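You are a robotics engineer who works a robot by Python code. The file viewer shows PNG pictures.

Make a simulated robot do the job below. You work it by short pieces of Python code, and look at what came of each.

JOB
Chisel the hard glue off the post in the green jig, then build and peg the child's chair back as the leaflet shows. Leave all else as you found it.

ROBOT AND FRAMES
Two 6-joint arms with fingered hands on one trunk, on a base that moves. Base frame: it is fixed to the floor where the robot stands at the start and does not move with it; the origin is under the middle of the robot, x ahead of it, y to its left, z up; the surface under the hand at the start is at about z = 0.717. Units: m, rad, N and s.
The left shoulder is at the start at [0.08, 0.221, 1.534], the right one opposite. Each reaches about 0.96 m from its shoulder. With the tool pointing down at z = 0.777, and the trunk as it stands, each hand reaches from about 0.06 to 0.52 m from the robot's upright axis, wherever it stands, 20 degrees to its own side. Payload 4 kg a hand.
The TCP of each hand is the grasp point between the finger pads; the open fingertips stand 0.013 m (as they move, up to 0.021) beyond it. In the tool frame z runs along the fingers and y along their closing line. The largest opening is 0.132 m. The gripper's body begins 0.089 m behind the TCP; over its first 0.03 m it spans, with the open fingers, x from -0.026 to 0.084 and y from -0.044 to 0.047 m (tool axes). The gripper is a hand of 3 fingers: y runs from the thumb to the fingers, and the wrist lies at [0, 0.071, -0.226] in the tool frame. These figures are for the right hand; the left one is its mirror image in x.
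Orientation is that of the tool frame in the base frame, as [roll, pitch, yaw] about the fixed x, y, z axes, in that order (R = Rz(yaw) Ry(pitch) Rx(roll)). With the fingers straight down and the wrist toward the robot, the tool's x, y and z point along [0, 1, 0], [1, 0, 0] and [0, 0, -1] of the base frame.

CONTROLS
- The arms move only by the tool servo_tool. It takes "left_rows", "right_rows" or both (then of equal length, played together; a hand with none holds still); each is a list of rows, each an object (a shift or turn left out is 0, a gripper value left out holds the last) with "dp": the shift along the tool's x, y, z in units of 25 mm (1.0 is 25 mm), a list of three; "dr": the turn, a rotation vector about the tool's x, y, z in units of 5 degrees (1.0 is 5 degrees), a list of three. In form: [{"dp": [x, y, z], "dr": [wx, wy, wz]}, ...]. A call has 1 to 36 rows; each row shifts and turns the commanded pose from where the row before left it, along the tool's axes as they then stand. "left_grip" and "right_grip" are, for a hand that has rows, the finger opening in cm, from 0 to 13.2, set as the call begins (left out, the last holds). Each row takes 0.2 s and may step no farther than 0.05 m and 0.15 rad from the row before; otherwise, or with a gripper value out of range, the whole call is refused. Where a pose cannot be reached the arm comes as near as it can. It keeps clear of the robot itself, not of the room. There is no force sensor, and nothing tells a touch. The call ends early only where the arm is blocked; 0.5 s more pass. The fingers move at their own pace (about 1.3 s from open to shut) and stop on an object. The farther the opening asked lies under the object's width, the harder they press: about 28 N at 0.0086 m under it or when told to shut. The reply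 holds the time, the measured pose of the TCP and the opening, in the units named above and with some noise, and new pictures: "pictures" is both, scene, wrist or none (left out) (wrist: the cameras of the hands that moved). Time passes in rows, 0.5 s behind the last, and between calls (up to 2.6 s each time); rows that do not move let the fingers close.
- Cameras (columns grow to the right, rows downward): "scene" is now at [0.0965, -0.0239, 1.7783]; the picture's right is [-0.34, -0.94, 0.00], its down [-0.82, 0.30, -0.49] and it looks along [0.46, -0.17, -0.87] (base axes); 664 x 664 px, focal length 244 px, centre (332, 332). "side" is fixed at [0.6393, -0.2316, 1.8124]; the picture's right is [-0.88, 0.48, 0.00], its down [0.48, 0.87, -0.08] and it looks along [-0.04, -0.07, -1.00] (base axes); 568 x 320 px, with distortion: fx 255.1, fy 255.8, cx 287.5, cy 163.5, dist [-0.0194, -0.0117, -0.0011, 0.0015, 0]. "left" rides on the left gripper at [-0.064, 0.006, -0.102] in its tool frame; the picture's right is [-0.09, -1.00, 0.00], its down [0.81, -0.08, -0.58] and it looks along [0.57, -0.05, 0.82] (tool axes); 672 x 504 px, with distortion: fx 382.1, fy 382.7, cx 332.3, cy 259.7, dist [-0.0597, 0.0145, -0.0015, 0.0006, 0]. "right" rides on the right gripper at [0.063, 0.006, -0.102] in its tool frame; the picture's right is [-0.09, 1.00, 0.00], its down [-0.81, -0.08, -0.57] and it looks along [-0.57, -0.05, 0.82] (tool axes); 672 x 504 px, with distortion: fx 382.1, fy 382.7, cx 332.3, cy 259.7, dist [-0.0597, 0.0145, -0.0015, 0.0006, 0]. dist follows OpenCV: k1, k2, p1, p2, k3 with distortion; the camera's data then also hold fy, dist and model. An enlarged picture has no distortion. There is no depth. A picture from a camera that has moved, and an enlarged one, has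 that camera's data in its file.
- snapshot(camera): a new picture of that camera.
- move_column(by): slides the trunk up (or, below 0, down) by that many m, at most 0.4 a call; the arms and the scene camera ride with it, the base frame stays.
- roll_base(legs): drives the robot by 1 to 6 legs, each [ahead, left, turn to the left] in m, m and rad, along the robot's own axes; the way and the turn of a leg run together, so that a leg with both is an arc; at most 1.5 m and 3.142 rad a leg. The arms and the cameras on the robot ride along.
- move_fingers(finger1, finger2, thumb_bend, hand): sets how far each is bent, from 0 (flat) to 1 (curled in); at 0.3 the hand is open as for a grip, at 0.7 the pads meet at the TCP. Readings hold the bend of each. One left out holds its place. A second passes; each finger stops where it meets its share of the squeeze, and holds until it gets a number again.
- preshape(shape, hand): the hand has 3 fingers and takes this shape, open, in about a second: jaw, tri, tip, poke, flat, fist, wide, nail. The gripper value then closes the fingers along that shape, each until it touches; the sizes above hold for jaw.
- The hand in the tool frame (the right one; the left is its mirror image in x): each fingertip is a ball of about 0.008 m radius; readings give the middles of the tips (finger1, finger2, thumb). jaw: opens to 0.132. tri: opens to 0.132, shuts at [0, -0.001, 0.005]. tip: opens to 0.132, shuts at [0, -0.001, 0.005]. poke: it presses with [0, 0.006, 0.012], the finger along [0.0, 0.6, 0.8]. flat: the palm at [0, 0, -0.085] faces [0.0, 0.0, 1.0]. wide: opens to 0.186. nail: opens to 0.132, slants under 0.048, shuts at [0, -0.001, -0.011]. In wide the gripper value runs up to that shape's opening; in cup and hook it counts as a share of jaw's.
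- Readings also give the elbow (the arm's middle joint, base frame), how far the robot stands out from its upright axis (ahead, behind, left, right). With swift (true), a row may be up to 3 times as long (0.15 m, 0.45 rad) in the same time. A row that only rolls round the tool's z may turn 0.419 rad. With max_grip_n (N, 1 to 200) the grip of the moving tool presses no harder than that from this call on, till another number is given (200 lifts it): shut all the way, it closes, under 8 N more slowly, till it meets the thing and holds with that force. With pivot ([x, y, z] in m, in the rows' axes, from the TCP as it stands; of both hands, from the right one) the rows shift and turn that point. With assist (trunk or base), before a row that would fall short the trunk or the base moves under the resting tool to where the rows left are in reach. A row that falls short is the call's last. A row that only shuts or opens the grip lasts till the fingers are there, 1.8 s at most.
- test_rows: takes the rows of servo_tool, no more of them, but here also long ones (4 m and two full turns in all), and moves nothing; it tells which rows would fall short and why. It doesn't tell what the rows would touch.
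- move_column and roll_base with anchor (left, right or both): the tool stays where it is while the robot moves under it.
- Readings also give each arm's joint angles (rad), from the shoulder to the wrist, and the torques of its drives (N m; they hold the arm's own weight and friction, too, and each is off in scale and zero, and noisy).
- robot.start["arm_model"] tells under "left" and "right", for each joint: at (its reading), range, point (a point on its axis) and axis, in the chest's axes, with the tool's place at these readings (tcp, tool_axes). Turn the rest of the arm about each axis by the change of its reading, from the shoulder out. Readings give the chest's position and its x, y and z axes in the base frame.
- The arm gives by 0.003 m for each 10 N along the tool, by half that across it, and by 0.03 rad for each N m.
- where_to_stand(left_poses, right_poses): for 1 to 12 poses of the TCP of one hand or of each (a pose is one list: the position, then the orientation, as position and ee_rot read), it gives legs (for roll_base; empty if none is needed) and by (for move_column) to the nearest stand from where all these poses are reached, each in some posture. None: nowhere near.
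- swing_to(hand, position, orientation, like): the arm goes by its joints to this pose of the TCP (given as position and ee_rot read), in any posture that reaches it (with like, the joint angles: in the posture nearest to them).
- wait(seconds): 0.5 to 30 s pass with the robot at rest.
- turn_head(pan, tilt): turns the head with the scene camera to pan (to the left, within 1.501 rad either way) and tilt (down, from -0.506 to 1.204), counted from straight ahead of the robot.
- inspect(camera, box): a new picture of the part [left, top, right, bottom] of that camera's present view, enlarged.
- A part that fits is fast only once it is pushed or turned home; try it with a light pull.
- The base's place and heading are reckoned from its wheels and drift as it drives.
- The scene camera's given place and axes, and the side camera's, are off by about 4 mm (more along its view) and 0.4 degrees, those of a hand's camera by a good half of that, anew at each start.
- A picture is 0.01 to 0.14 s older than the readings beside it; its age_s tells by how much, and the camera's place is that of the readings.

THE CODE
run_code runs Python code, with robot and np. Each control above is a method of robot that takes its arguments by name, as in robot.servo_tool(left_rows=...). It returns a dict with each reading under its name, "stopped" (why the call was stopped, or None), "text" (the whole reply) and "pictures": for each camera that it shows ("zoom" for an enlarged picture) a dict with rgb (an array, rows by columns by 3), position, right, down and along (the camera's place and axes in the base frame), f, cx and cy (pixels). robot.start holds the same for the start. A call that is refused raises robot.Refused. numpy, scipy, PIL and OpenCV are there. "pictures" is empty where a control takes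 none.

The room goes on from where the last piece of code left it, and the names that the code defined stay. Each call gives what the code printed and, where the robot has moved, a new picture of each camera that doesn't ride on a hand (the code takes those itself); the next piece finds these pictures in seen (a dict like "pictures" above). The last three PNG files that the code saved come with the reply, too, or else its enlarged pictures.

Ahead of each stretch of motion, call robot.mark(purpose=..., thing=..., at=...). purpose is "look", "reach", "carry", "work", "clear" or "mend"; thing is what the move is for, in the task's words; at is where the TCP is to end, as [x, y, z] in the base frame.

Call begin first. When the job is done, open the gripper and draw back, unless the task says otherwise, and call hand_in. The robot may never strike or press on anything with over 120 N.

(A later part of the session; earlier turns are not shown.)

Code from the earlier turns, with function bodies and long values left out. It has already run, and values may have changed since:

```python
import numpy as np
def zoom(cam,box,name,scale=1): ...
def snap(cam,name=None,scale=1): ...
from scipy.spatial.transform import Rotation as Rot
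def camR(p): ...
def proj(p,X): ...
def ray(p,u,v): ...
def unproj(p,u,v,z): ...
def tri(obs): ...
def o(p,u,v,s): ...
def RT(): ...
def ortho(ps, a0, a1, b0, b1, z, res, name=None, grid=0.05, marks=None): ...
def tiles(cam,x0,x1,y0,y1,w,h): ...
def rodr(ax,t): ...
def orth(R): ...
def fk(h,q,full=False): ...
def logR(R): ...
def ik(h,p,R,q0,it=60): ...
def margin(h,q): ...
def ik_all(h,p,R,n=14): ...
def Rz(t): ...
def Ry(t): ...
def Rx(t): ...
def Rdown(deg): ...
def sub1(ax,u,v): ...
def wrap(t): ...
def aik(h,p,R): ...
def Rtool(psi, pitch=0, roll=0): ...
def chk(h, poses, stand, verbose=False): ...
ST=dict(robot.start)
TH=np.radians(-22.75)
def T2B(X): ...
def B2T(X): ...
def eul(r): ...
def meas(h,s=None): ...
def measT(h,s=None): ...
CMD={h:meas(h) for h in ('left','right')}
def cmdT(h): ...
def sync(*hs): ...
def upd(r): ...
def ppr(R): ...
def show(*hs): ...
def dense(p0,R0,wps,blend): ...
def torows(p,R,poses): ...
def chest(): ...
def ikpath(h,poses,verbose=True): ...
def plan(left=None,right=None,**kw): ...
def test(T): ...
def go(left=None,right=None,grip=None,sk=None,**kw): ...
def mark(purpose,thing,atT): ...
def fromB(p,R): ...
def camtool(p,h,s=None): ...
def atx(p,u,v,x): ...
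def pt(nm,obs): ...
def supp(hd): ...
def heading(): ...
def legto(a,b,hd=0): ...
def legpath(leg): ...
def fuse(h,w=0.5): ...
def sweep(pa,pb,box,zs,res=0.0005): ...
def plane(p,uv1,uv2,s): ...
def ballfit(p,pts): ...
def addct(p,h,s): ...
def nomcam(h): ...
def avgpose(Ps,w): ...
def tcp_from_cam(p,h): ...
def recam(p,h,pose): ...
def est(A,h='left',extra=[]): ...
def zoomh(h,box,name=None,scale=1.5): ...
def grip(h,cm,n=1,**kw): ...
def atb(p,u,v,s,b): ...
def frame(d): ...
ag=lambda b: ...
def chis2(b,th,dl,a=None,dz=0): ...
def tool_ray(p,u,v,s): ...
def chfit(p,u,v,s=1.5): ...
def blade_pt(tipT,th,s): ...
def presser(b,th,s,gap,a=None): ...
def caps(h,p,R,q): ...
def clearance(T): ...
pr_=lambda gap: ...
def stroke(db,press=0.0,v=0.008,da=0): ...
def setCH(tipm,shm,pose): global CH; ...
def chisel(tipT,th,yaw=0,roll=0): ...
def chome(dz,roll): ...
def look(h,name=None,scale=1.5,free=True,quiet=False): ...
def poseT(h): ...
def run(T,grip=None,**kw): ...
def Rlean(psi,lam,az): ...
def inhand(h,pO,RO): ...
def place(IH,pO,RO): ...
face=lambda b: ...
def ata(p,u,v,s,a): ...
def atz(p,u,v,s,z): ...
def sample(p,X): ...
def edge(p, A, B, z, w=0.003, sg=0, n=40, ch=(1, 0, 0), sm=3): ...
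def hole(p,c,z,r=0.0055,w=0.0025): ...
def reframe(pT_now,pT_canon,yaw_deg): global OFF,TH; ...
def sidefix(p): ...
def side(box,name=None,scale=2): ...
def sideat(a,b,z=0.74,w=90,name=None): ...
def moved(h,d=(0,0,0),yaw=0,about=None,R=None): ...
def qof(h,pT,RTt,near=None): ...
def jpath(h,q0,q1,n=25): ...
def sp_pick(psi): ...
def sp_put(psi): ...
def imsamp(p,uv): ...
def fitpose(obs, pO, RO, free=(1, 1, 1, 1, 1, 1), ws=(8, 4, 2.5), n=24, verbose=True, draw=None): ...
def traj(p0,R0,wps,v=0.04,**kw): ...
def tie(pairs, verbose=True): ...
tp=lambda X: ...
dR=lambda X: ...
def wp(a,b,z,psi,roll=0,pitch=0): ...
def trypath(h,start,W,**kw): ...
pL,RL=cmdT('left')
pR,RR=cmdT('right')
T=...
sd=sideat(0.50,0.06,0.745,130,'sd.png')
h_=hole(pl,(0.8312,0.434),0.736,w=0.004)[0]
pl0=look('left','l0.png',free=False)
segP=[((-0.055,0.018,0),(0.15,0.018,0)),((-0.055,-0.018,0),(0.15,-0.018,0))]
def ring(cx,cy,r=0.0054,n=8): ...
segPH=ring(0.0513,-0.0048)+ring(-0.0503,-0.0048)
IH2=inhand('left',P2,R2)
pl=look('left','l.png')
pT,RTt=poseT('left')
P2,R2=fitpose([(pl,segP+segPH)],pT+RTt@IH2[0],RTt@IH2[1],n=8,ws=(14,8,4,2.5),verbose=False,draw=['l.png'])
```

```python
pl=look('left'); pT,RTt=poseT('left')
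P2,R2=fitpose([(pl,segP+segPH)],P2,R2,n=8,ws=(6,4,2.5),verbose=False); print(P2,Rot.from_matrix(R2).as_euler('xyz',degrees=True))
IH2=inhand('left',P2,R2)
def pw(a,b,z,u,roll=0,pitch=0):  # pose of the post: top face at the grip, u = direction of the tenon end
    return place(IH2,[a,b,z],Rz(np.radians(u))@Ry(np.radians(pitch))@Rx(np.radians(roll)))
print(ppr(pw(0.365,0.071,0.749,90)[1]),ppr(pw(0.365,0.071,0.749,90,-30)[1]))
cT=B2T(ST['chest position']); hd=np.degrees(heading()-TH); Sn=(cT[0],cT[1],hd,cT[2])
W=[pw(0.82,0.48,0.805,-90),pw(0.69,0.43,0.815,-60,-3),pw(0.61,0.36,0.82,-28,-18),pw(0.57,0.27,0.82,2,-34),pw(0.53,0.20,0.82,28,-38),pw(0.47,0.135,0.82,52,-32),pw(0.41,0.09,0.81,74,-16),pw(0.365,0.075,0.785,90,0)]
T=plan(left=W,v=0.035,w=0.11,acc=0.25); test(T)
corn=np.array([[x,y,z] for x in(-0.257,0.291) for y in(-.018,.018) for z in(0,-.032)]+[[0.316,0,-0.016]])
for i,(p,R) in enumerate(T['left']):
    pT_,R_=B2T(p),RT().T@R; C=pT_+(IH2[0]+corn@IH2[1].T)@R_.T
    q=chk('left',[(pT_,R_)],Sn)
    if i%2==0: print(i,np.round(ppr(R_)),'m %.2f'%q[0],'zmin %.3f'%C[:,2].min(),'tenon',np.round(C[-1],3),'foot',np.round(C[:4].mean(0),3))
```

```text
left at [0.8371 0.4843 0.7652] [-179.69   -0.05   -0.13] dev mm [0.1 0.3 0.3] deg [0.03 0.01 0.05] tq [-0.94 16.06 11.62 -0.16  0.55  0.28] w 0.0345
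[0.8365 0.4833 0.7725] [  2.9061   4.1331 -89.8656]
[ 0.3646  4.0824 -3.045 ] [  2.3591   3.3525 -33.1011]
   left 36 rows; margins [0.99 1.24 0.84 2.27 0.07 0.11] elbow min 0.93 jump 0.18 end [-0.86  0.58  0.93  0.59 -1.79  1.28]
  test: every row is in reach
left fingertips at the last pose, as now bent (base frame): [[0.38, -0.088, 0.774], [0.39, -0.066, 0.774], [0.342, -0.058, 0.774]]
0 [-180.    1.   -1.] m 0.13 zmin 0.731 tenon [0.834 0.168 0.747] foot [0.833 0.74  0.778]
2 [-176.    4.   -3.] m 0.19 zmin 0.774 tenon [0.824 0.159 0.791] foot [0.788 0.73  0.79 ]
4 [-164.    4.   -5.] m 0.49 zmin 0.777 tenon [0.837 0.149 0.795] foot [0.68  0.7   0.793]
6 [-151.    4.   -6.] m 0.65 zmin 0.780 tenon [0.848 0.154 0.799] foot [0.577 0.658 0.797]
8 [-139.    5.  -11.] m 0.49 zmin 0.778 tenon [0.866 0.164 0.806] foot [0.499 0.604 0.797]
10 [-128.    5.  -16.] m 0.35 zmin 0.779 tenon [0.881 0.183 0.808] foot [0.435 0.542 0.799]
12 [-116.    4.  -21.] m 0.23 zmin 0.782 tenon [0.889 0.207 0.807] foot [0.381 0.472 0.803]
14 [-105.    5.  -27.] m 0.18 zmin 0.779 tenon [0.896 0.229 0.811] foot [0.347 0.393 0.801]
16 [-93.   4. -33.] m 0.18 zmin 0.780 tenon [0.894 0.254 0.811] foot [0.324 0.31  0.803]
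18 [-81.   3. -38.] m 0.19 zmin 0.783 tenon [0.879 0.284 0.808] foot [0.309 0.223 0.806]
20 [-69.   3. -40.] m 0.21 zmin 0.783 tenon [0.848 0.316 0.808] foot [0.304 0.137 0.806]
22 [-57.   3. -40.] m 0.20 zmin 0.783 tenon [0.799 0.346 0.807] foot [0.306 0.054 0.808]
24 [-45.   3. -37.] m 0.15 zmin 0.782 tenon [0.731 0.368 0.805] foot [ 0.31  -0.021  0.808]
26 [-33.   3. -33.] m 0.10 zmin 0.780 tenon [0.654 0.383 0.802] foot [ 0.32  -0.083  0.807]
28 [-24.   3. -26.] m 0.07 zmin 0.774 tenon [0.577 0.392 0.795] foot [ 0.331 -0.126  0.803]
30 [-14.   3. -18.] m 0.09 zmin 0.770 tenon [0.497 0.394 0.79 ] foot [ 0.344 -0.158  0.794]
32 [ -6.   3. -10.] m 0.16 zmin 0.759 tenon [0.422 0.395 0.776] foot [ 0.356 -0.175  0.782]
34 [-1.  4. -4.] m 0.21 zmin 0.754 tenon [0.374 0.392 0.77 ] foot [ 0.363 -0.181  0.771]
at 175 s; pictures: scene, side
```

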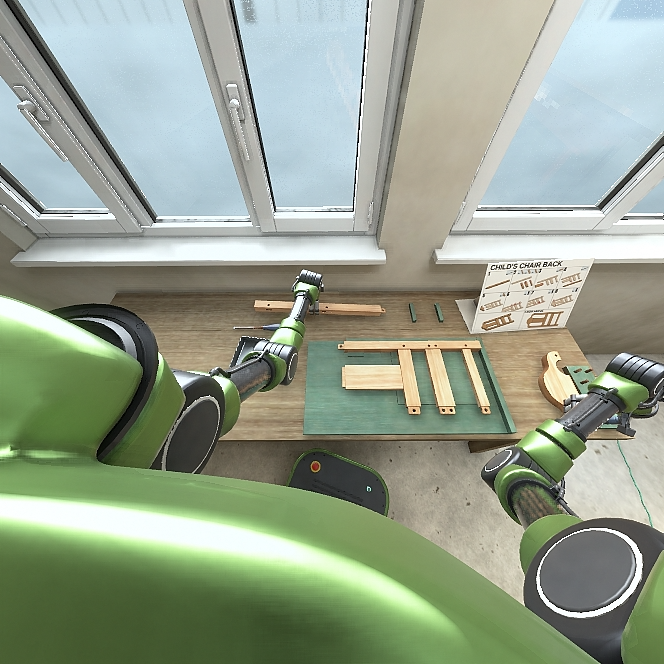

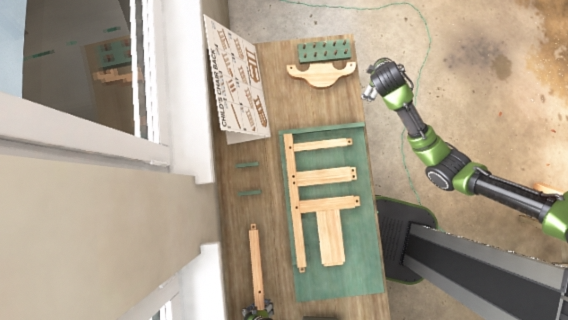

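```python
run(T)
pl=look('left'); pT,RTt=poseT('left')
P2,R2=fitpose([(pl,segP+segPH)],pT+RTt@IH2[0],RTt@IH2[1],n=8,ws=(14,8,4,2.5),verbose=False,draw=['l.png']); print(P2,Rot.from_matrix(R2).as_euler('xyz',degrees=True))
sd=sideat(0.42,0.05,0.76,200,'sd.png')
```

```text
left at [0.3615 0.0773 0.7776] [-0.18  3.75 -3.39] dev mm [-3.3  2.7  0. ] deg [-0.33 -0.35 -0.57] tq [ 0.11 15.21 11.26  0.44 -0.26  0.16] w 0.0336
[0.3613 0.0785 0.784 ] [-1.7718  7.1034 89.5483]
at 182 s; pictures: scene, side, l.png, sd.png
```

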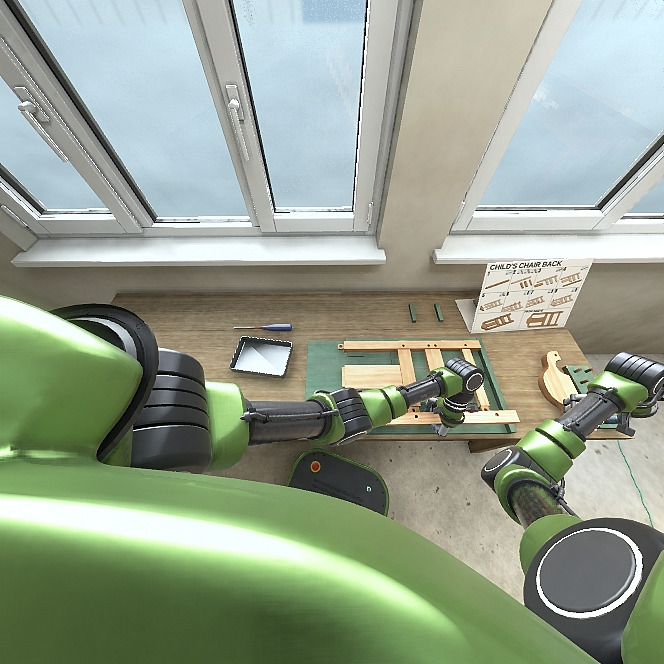

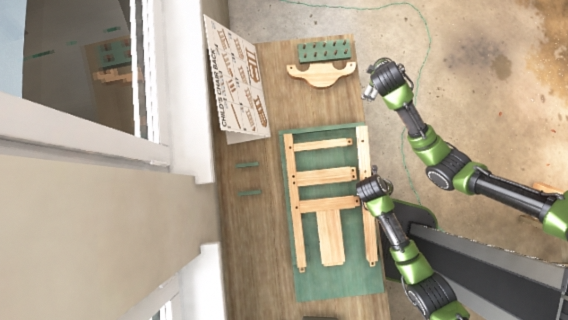

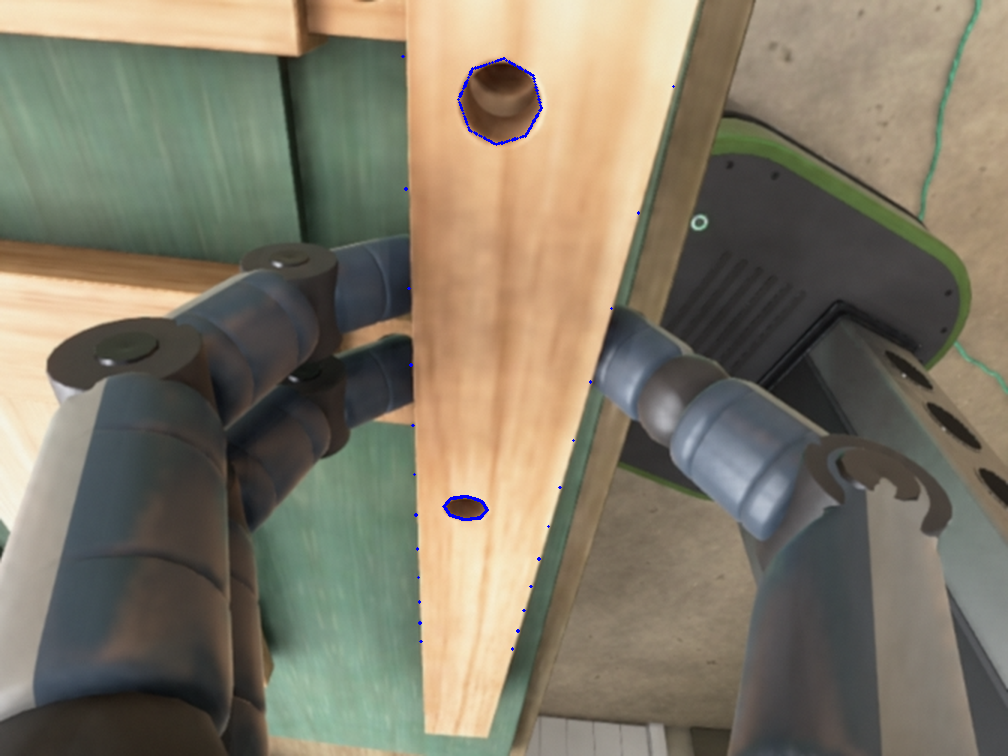

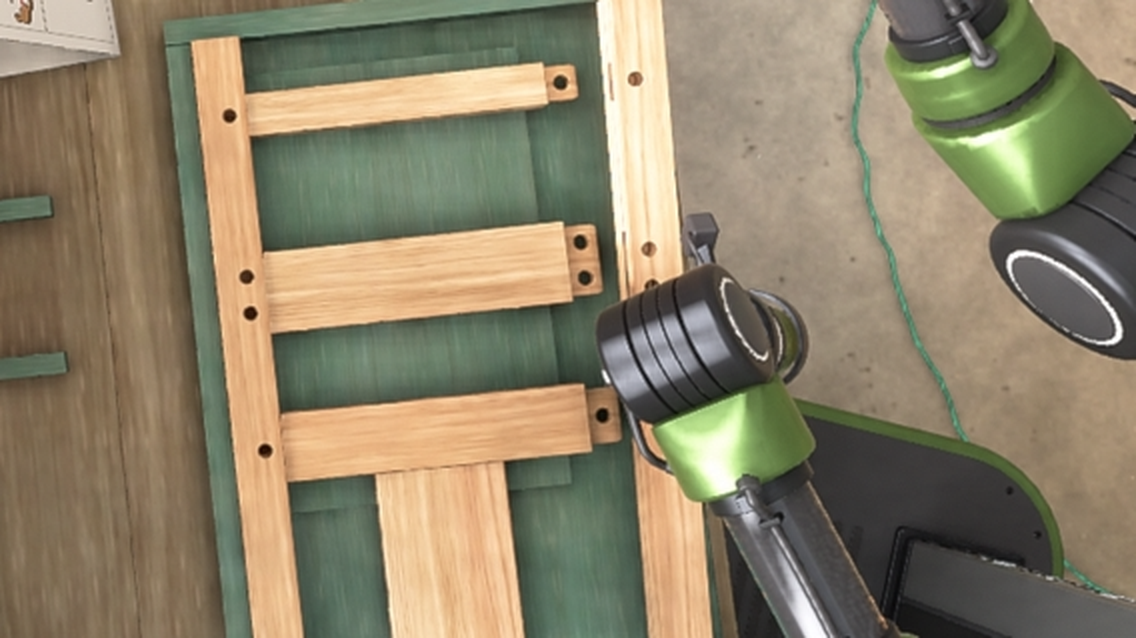

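```python
s5=sideat(0.50,0.28,0.74,150,'sd.png')
print('splat near',edge(s5,(0.4775,0.152),(0.4775,0.35),0.7392,w=0.004),'end',edge(s5,(0.49,0.372),(0.56,0.372),0.7362,w=0.004))
print('post1 tenon hole',hole(s5,(0.6572,0.3747),0.7385))
s6=sideat(0.45,-0.06,0.75,130,'sd2.png')
print([hole(s6,(0.3983,b),0.737)[0] for b in (0.0203,-0.0068,-0.129)],hole(s5,(0.3982,0.1236),0.737)[0])
def P2pt(x,y,z=0): return P2+R2@np.array([x,y,z])
for nm,x,p_ in (('B1',-0.0503,s6),('B2',-0.0774,s6),('C',-0.199,s6)):
    c=P2pt(x,-0.0048); print(nm,np.round(c,4),hole(p_,c,c[2],w=0.004))
c=P2pt(0.3037,0,-0.011); print('tenon hole',np.round(c,4),hole(s5,c,c[2],w=0.004))
print('foot',P2pt(-0.257,0),'tenon end bottom',P2pt(0.291,0,-0.032))
zl=zoomh('left',[250,440,360,504],'z1.png')
```

```text
splat near (array([0.4771, 0.152 ]), array([0.4777, 0.35  ]), 89.85, 33) end (array([0.49  , 0.3731]), array([0.56  , 0.3729]), -0.2, 36)
post1 tenon hole (array([0.6573, 0.3746]), 0.00578, 48)
[array([0.3984, 0.0201]), array([ 0.3984, -0.0069]), array([ 0.3984, -0.1291])] [0.3986 0.1235]
B1 [0.3657 0.0286 0.7903] (array([0.366 , 0.0291]), 0.0033, 41)
B2 [0.3654 0.0017 0.7937] (array([0.3655, 0.0051]), 0.00545, 48)
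C [ 0.3645 -0.119   0.8087] (array([ 0.3643, -0.1154]), 0.0054, 44)
tenon hole [0.364  0.3785 0.7355] (array([0.3661, 0.3831]), 0.00545, 31)
foot [ 0.3592 -0.1765  0.8158] tenon end bottom [0.3645 0.3633 0.7163]
at 182 s; pictures: sd.png, sd2.png, z1.png
```

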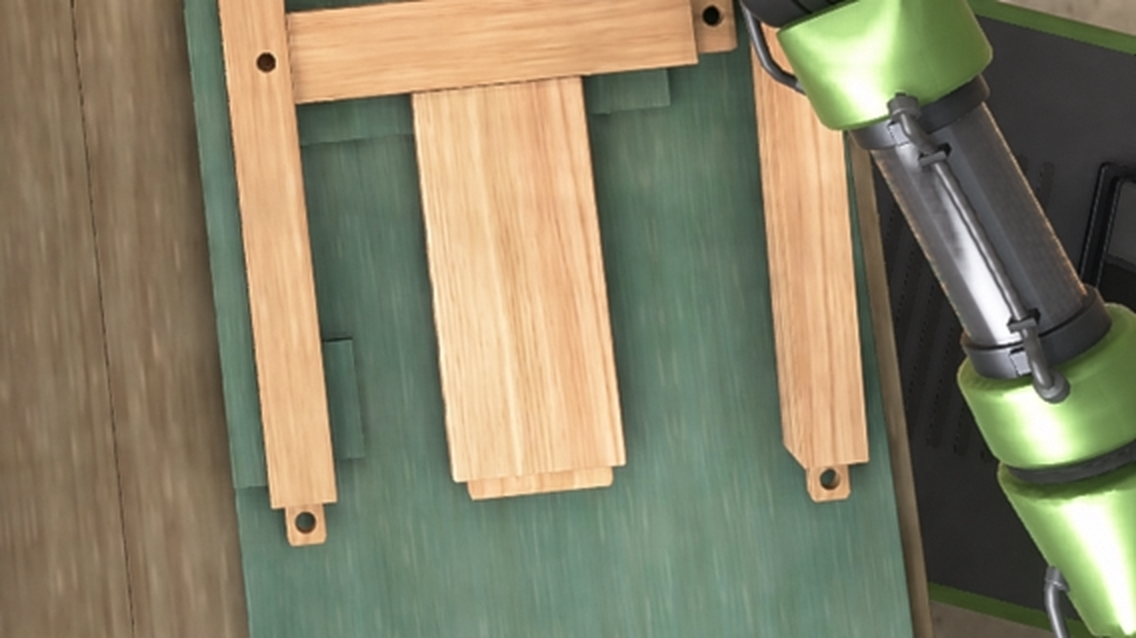

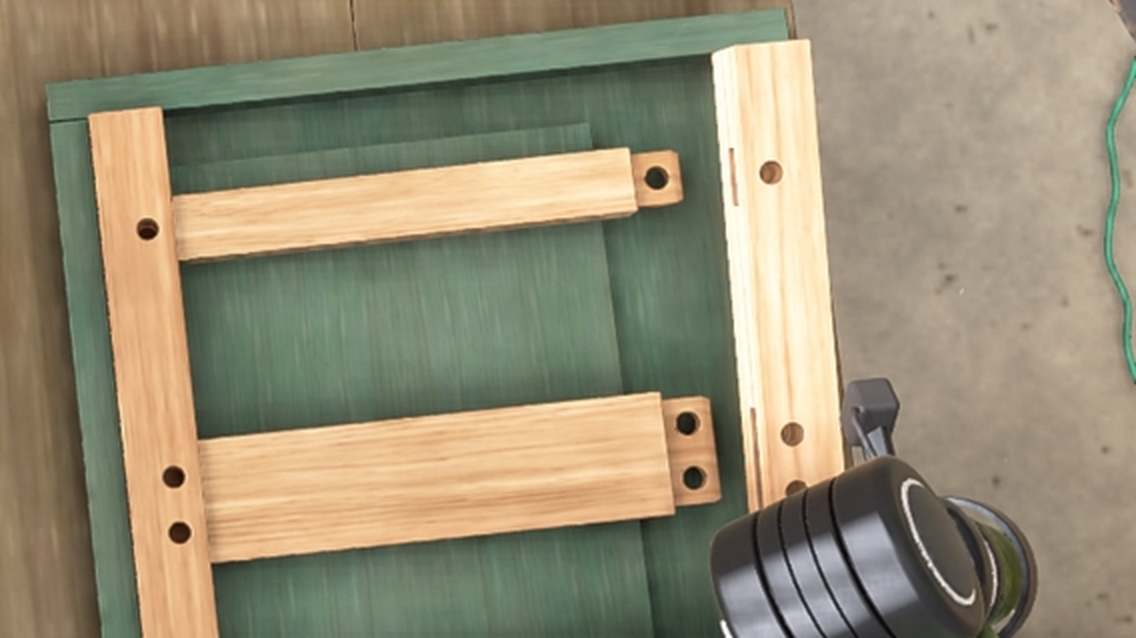

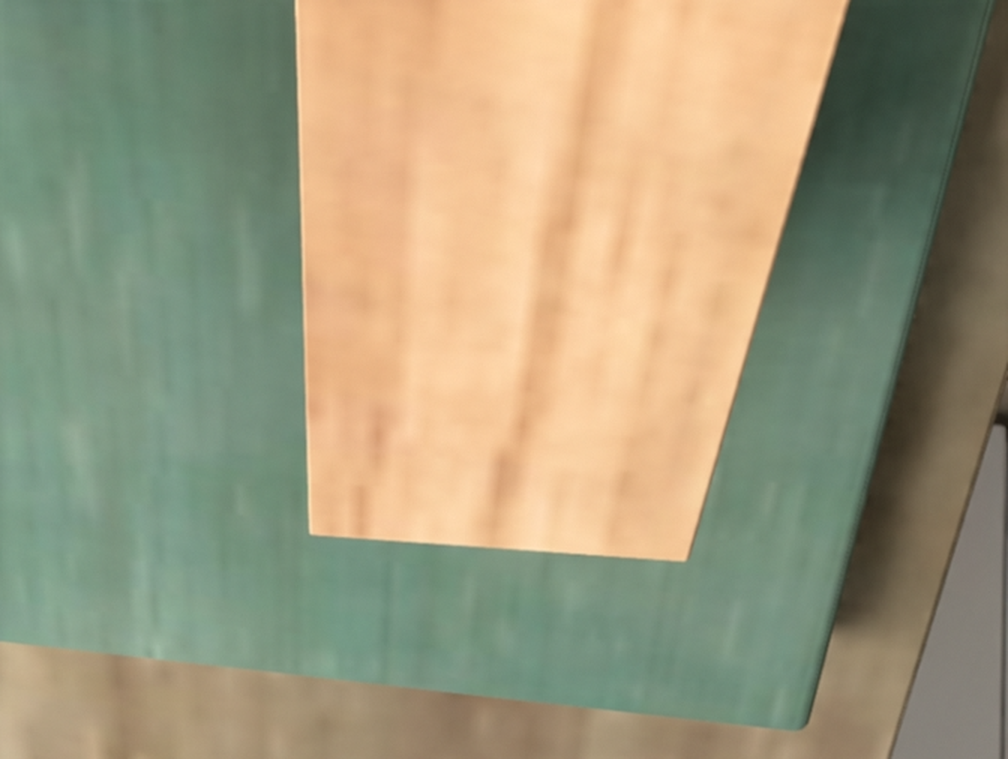

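```python
IH2=inhand('left',P2,R2); print(IH2[0])
tg=pw(0.3640,0.0710,0.7483,90,0,5.9); print(tg[0],ppr(tg[1]))
go(left=[(tg[0]+[-0.001,0.002,0.012],tg[1]),tg],v=0.01,blend=0.01)
pl=look('left',free=False); pT,RTt=poseT('left')
P2,R2=fitpose([(pl,segP+segPH)],pT+RTt@IH2[0],Rz(np.pi/2),n=8,ws=(14,8,4,2.5),verbose=False,draw=['l.png']); print(P2,Rot.from_matrix(R2).as_euler('xyz',degrees=True))
def meas2():
    s5=sideat(0.42,0.28,0.74,130,'sd.png'); s6=sideat(0.42,-0.06,0.75,120,'sd2.png')
    return s5,s6
s5,s6=meas2()
for nm,x,p_ in (('B1',-0.0503,s6),('B2',-0.0774,s6),('C',-0.199,s6)):
    c=P2pt(x,-0.0048)+[0,0.0035,0]; print(nm,np.round(c,4),hole(p_,c,0.7485,w=0.004))
c=P2pt(0.3037,0,-0.011)+[0,0.0035,0]; print('tenon hole',np.round(c,4),hole(s5,c,0.7385,w=0.004))
```

```text
[ 0.0021 -0.0005 -0.0063]
[0.3646 0.0695 0.7419] [ 0.023   5.0153 -1.5722]
  left at [0.3646 0.0701 0.7421] [ 0.16  5.25 -1.54] dev mm [-0.1  0.6  0.2] deg [0.24 0.04 0.14] tq [-0.92 15.35  9.24  0.61 -0.19  0.02] w 0.0335
[0.3639 0.0708 0.7485] [ 1.274   0.2942 90.3628]
B1 [0.3691 0.024  0.7487] (array([0.3661, 0.0247]), 0.00714, 42)
B2 [ 0.3692 -0.0031  0.7488] (array([ 0.3694, -0.0041]), 0.00533, 39)
C [ 0.37   -0.1247  0.7494] (array([ 0.3697, -0.1257]), 0.00539, 34)
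tenon hole [0.3618 0.3779 0.736 ] (array([0.3638, 0.3773]), 0.00583, 35)
at 184 s; pictures: scene, side, l.png, sd.png, sd2.png
```

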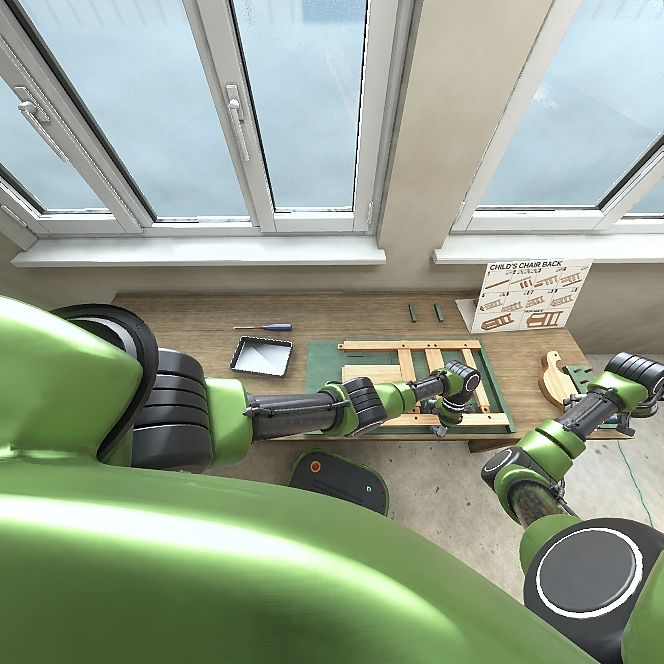

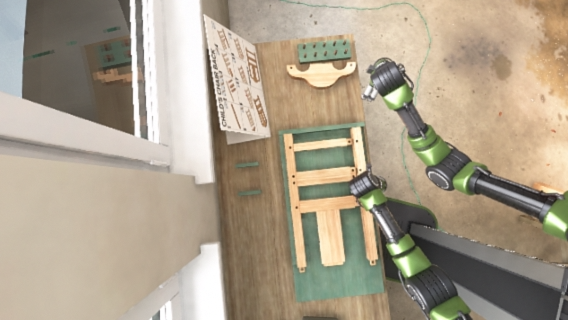

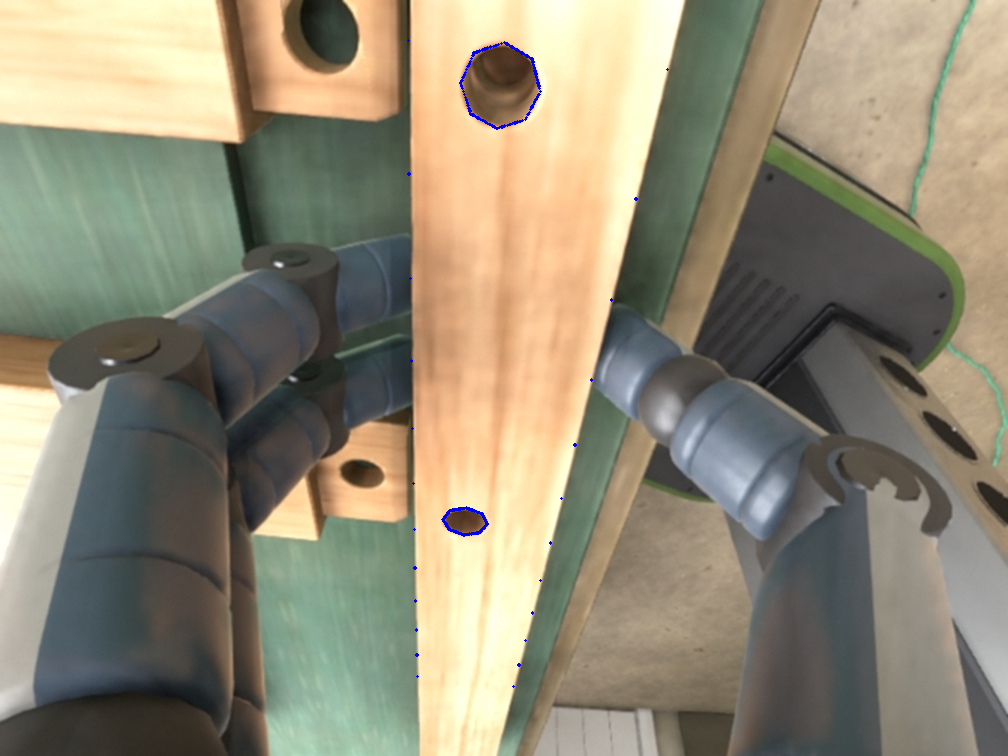

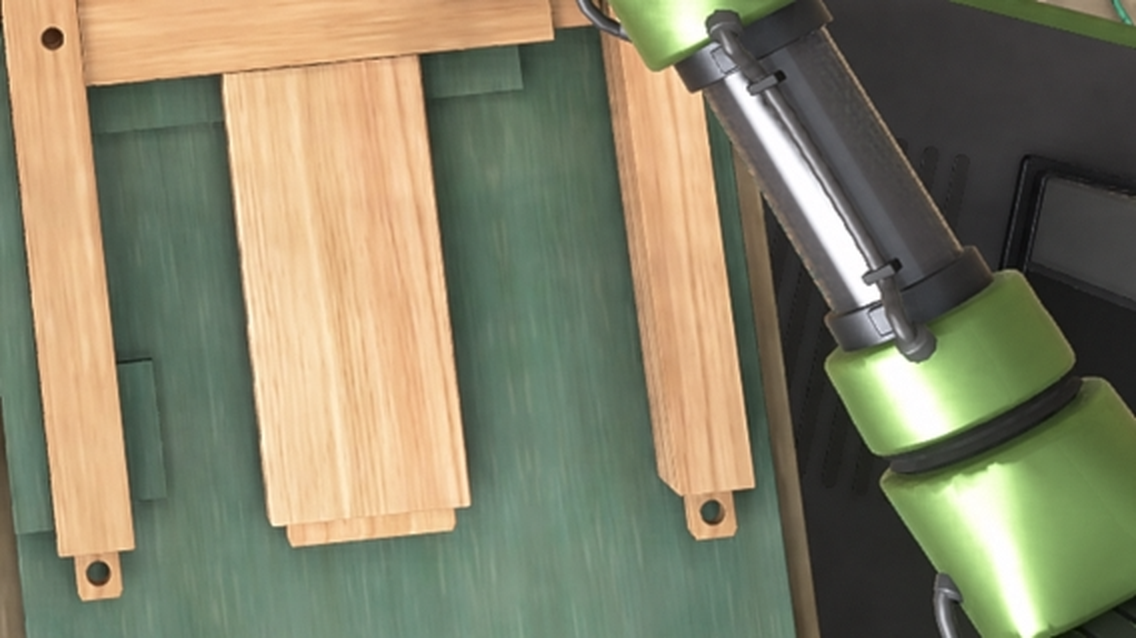

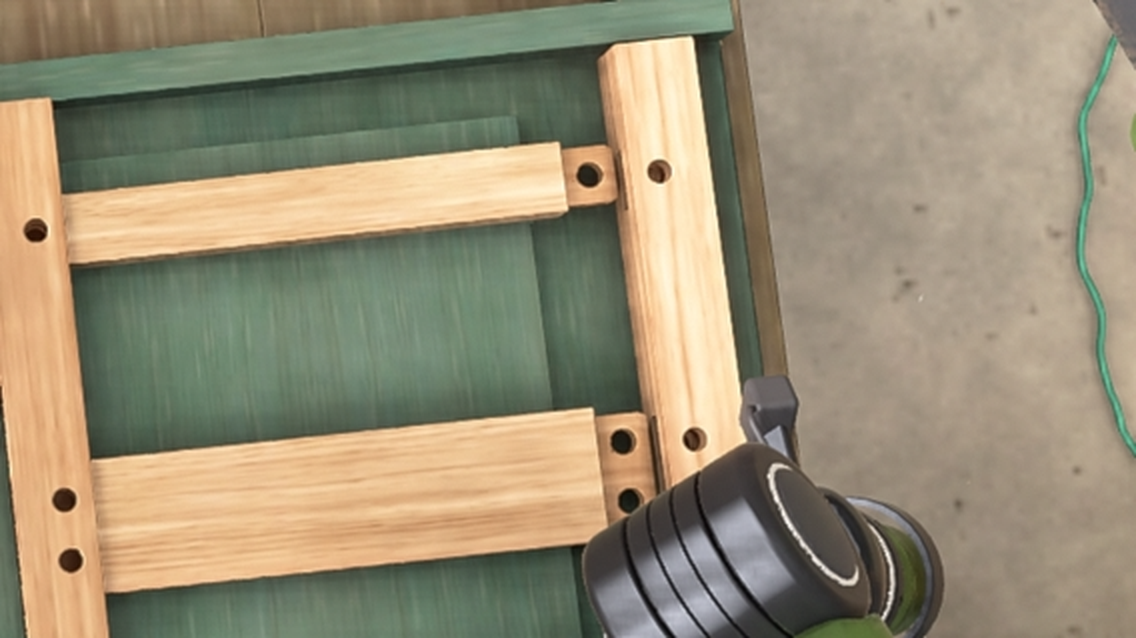

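```python
mark('work','second post',cmdT('left')[0]+[0.029,-0.0024,0])
go(left=[moved('left',(0.001,-0.0024,0)),moved('left',(0.011,-0.0024,0))],v=0.003,blend=0.001)
pl=look('left','l.png',free=False)
s5,s6=meas2()
print(hole(s6,(0.380,-0.0065),0.7485,w=0.004),hole(s6,(0.380,-0.128),0.7485,w=0.004),hole(s5,(0.375,0.375),0.7385,w=0.004))
```

```text
left at [0.3744 0.0671 0.742 ] [ 0.17  5.26 -1.53] dev mm [-1.3  0.   0.1] deg [0.24 0.04 0.15] tq [-0.38 15.67  9.48  0.34 -0.39  0.22] w 0.0335
(array([ 0.3802, -0.0061]), 0.00532, 42) (array([ 0.3811, -0.1276]), 0.00541, 43) (array([0.3729, 0.3753]), 0.00583, 34)
at 186 s; pictures: scene, side, l.png, sd.png, sd2.png
```

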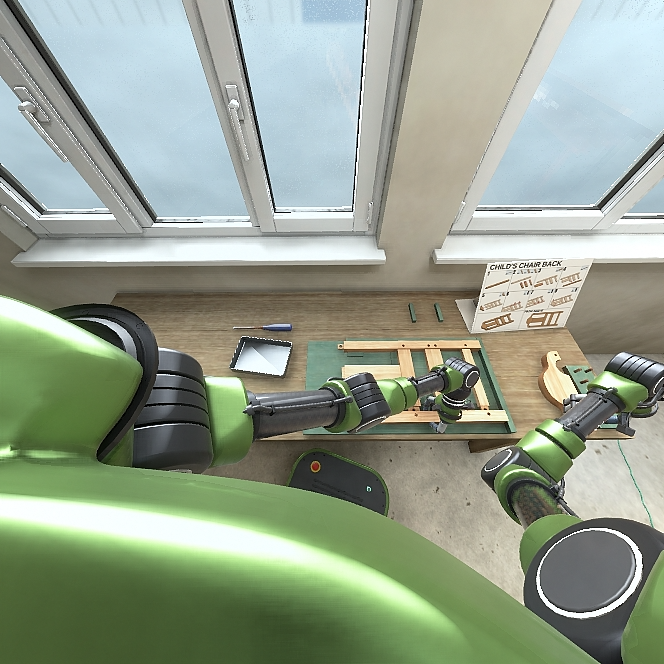

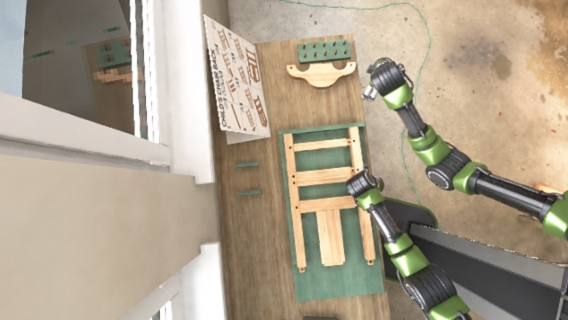

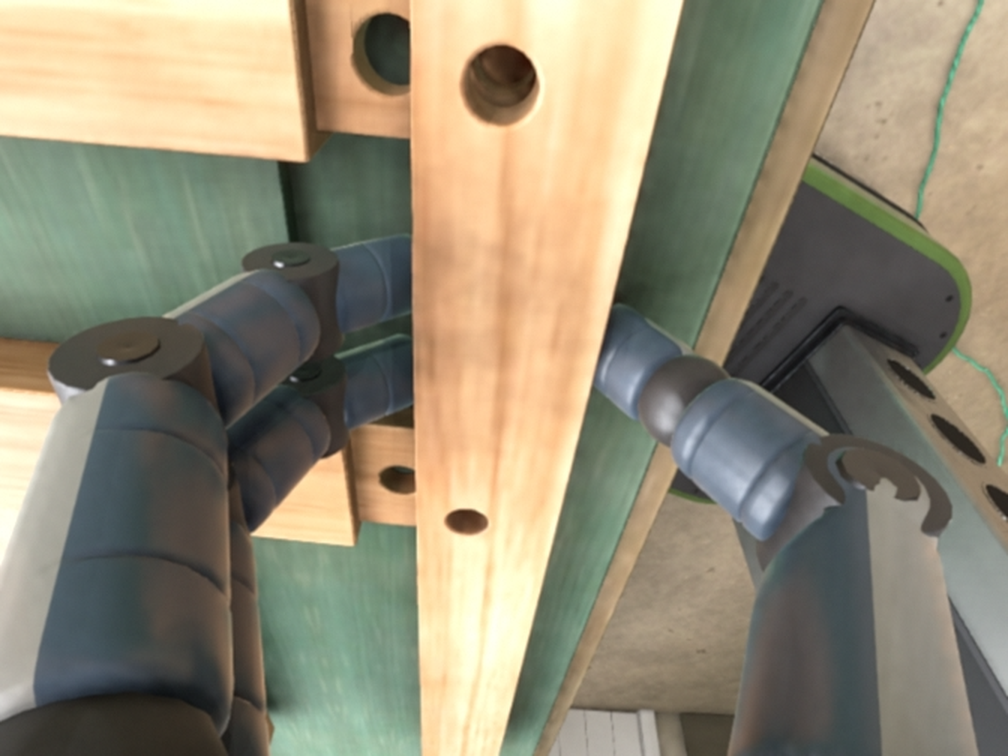

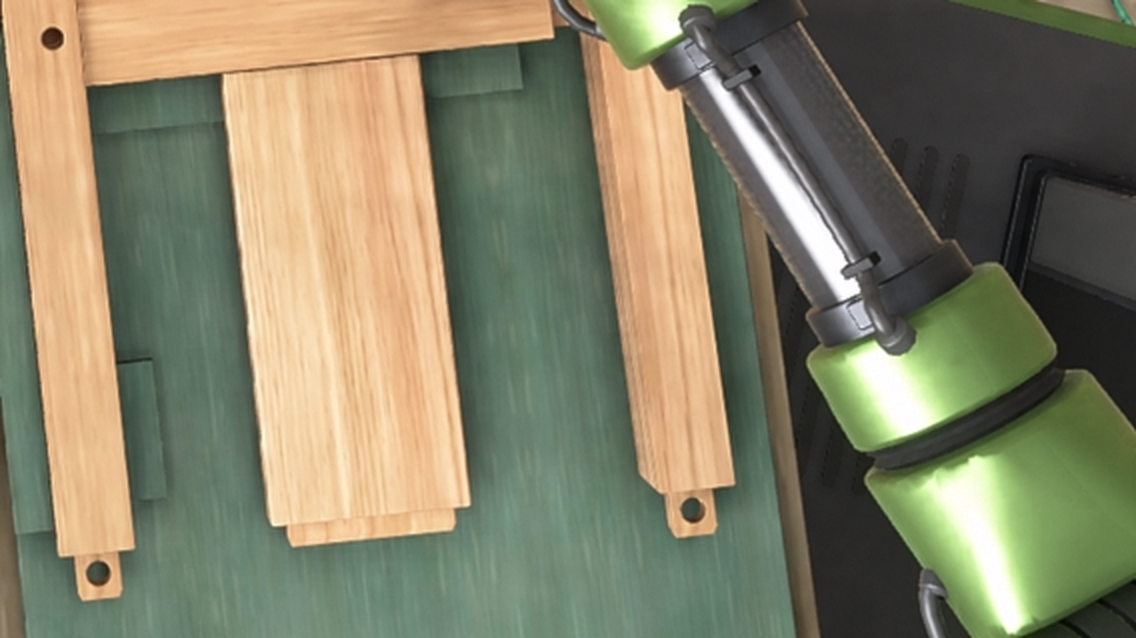

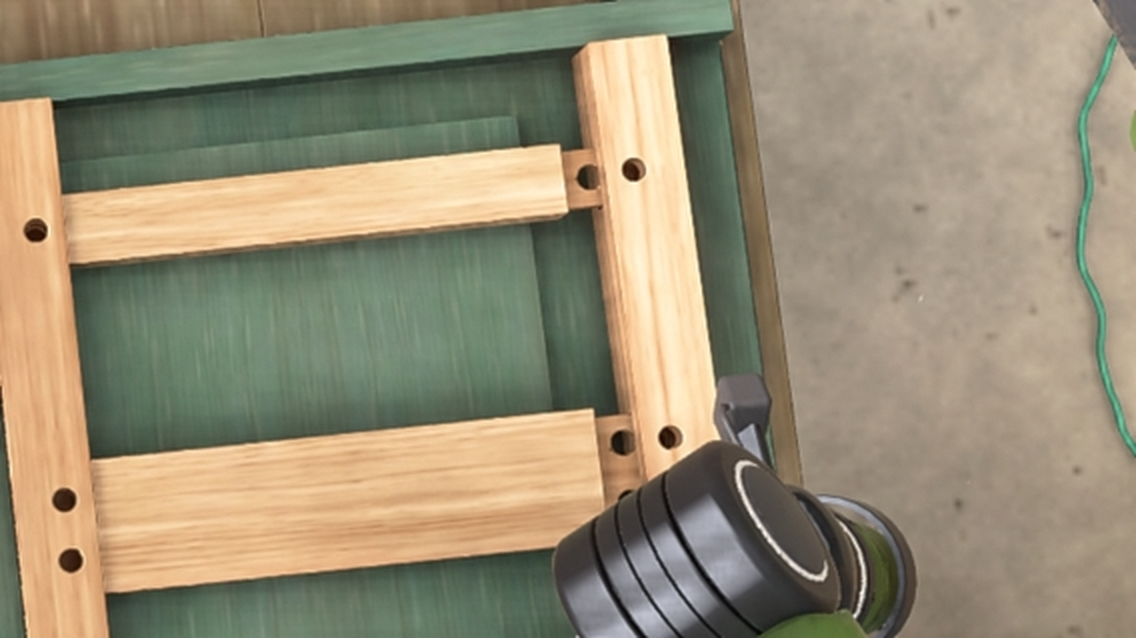

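```python
go(left=[moved('left',(0.0228,-0.0005,0),yaw=-0.25)],v=0.004)
pl=look('left','l.png',free=False)
s5,s6=meas2()
print(hole(s6,(0.3984,-0.0065),0.7485,w=0.004),hole(s6,(0.3984,-0.128),0.7485,w=0.004),hole(s5,(0.393,0.375),0.7385,w=0.004))
print(hole(s6,(0.6519,-0.0065),0.7485,w=0.004),hole(s6,(0.6519,-0.128),0.7485,w=0.004),hole(s5,(0.6572,0.375),0.7385,w=0.004))
```

```text
left at [0.3948 0.0674 0.7414] [-0.03  5.27 -1.21] dev mm [-3.7  0.8 -0.4] deg [0.25 0.36 0.23] tq [ 7.32 17.07  9.63 -1.25  0.61 -0.07] w 0.0333
(array([ 0.3981, -0.0066]), 0.00527, 38) (array([ 0.3978, -0.1281]), 0.00539, 41) (array([0.3938, 0.3748]), 0.00582, 39)
(array([ 0.652 , -0.0067]), 0.00532, 46) (array([ 0.6519, -0.1283]), 0.00537, 40) (array([0.6573, 0.3747]), 0.00579, 46)
at 188 s; pictures: scene, side, l.png, sd.png, sd2.png
```

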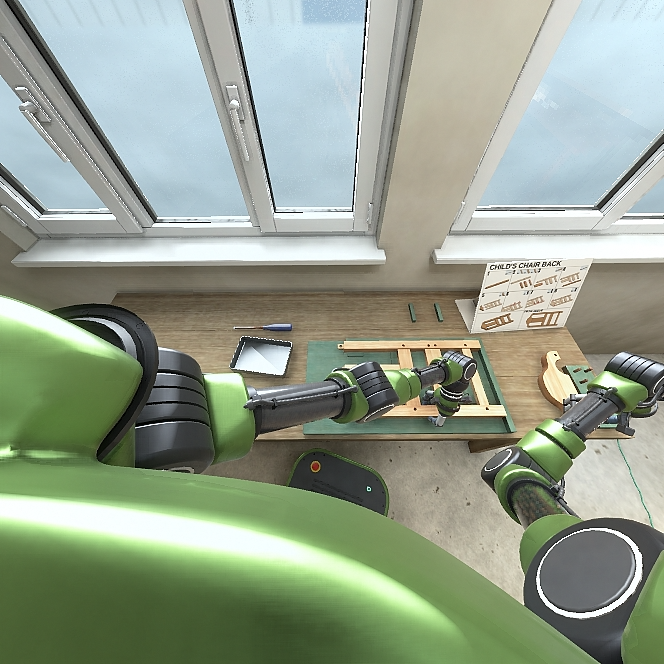

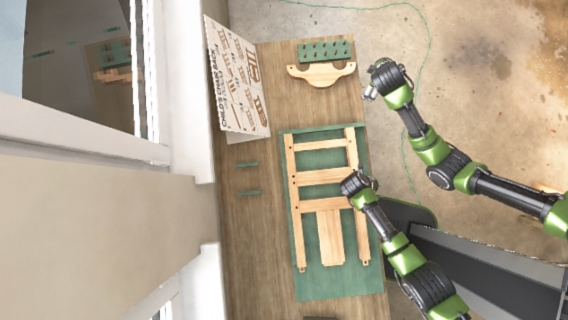

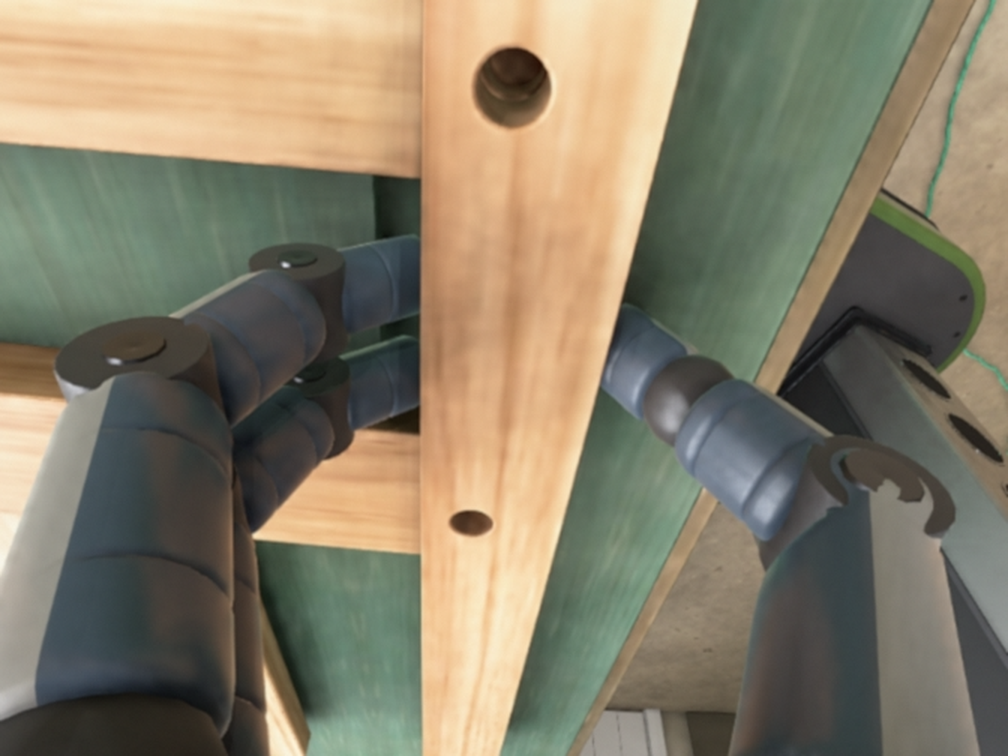

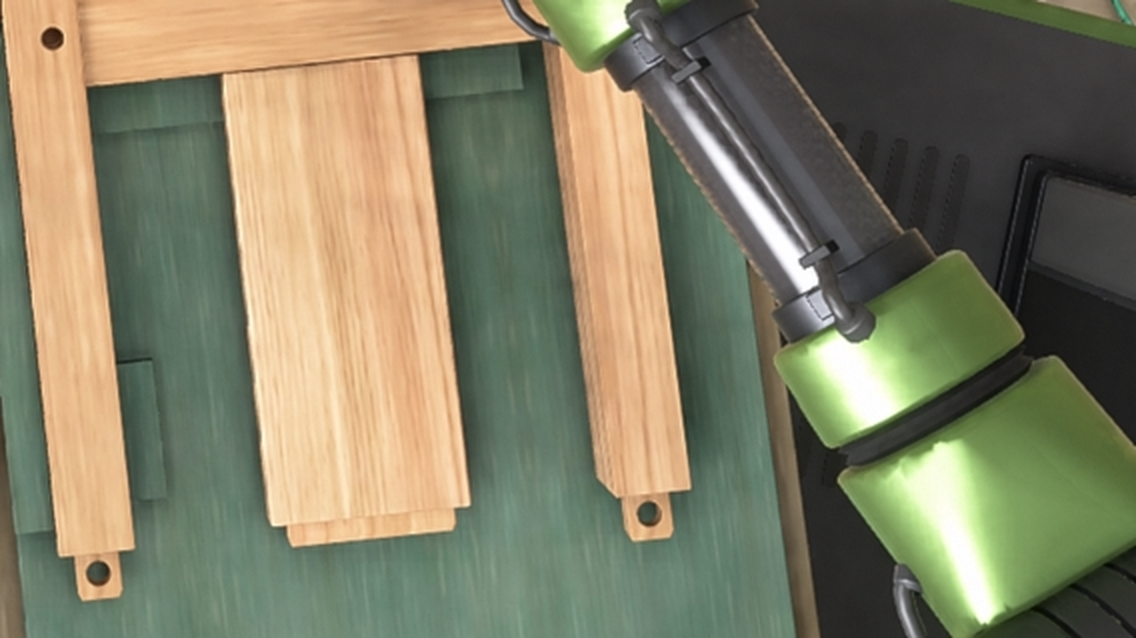

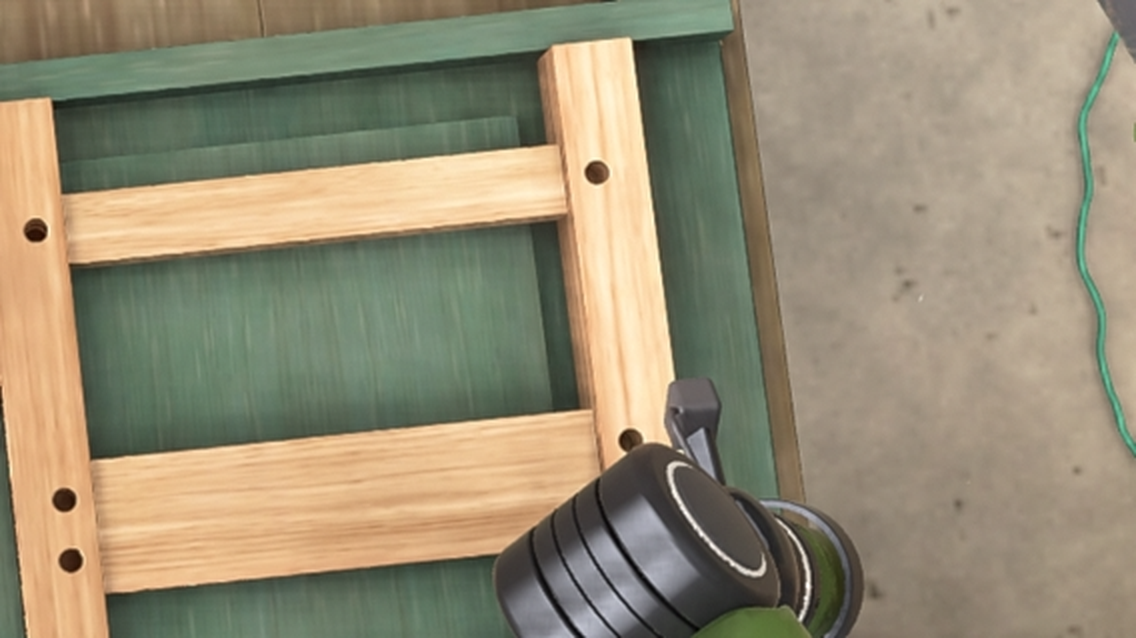

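```python
sc1=sideat(0.475,-0.47,0.737,130,'sd.png')
ortho([sc1],0.30,0.65,-0.62,-0.35,0.737,0.00033,'or.png',grid=0.025)
zc=zoom('scene',[530,340,640,450],'z1.png',1.5)
```

```text
at 188 s; pictures: sd.png, or.png, z1.png
```

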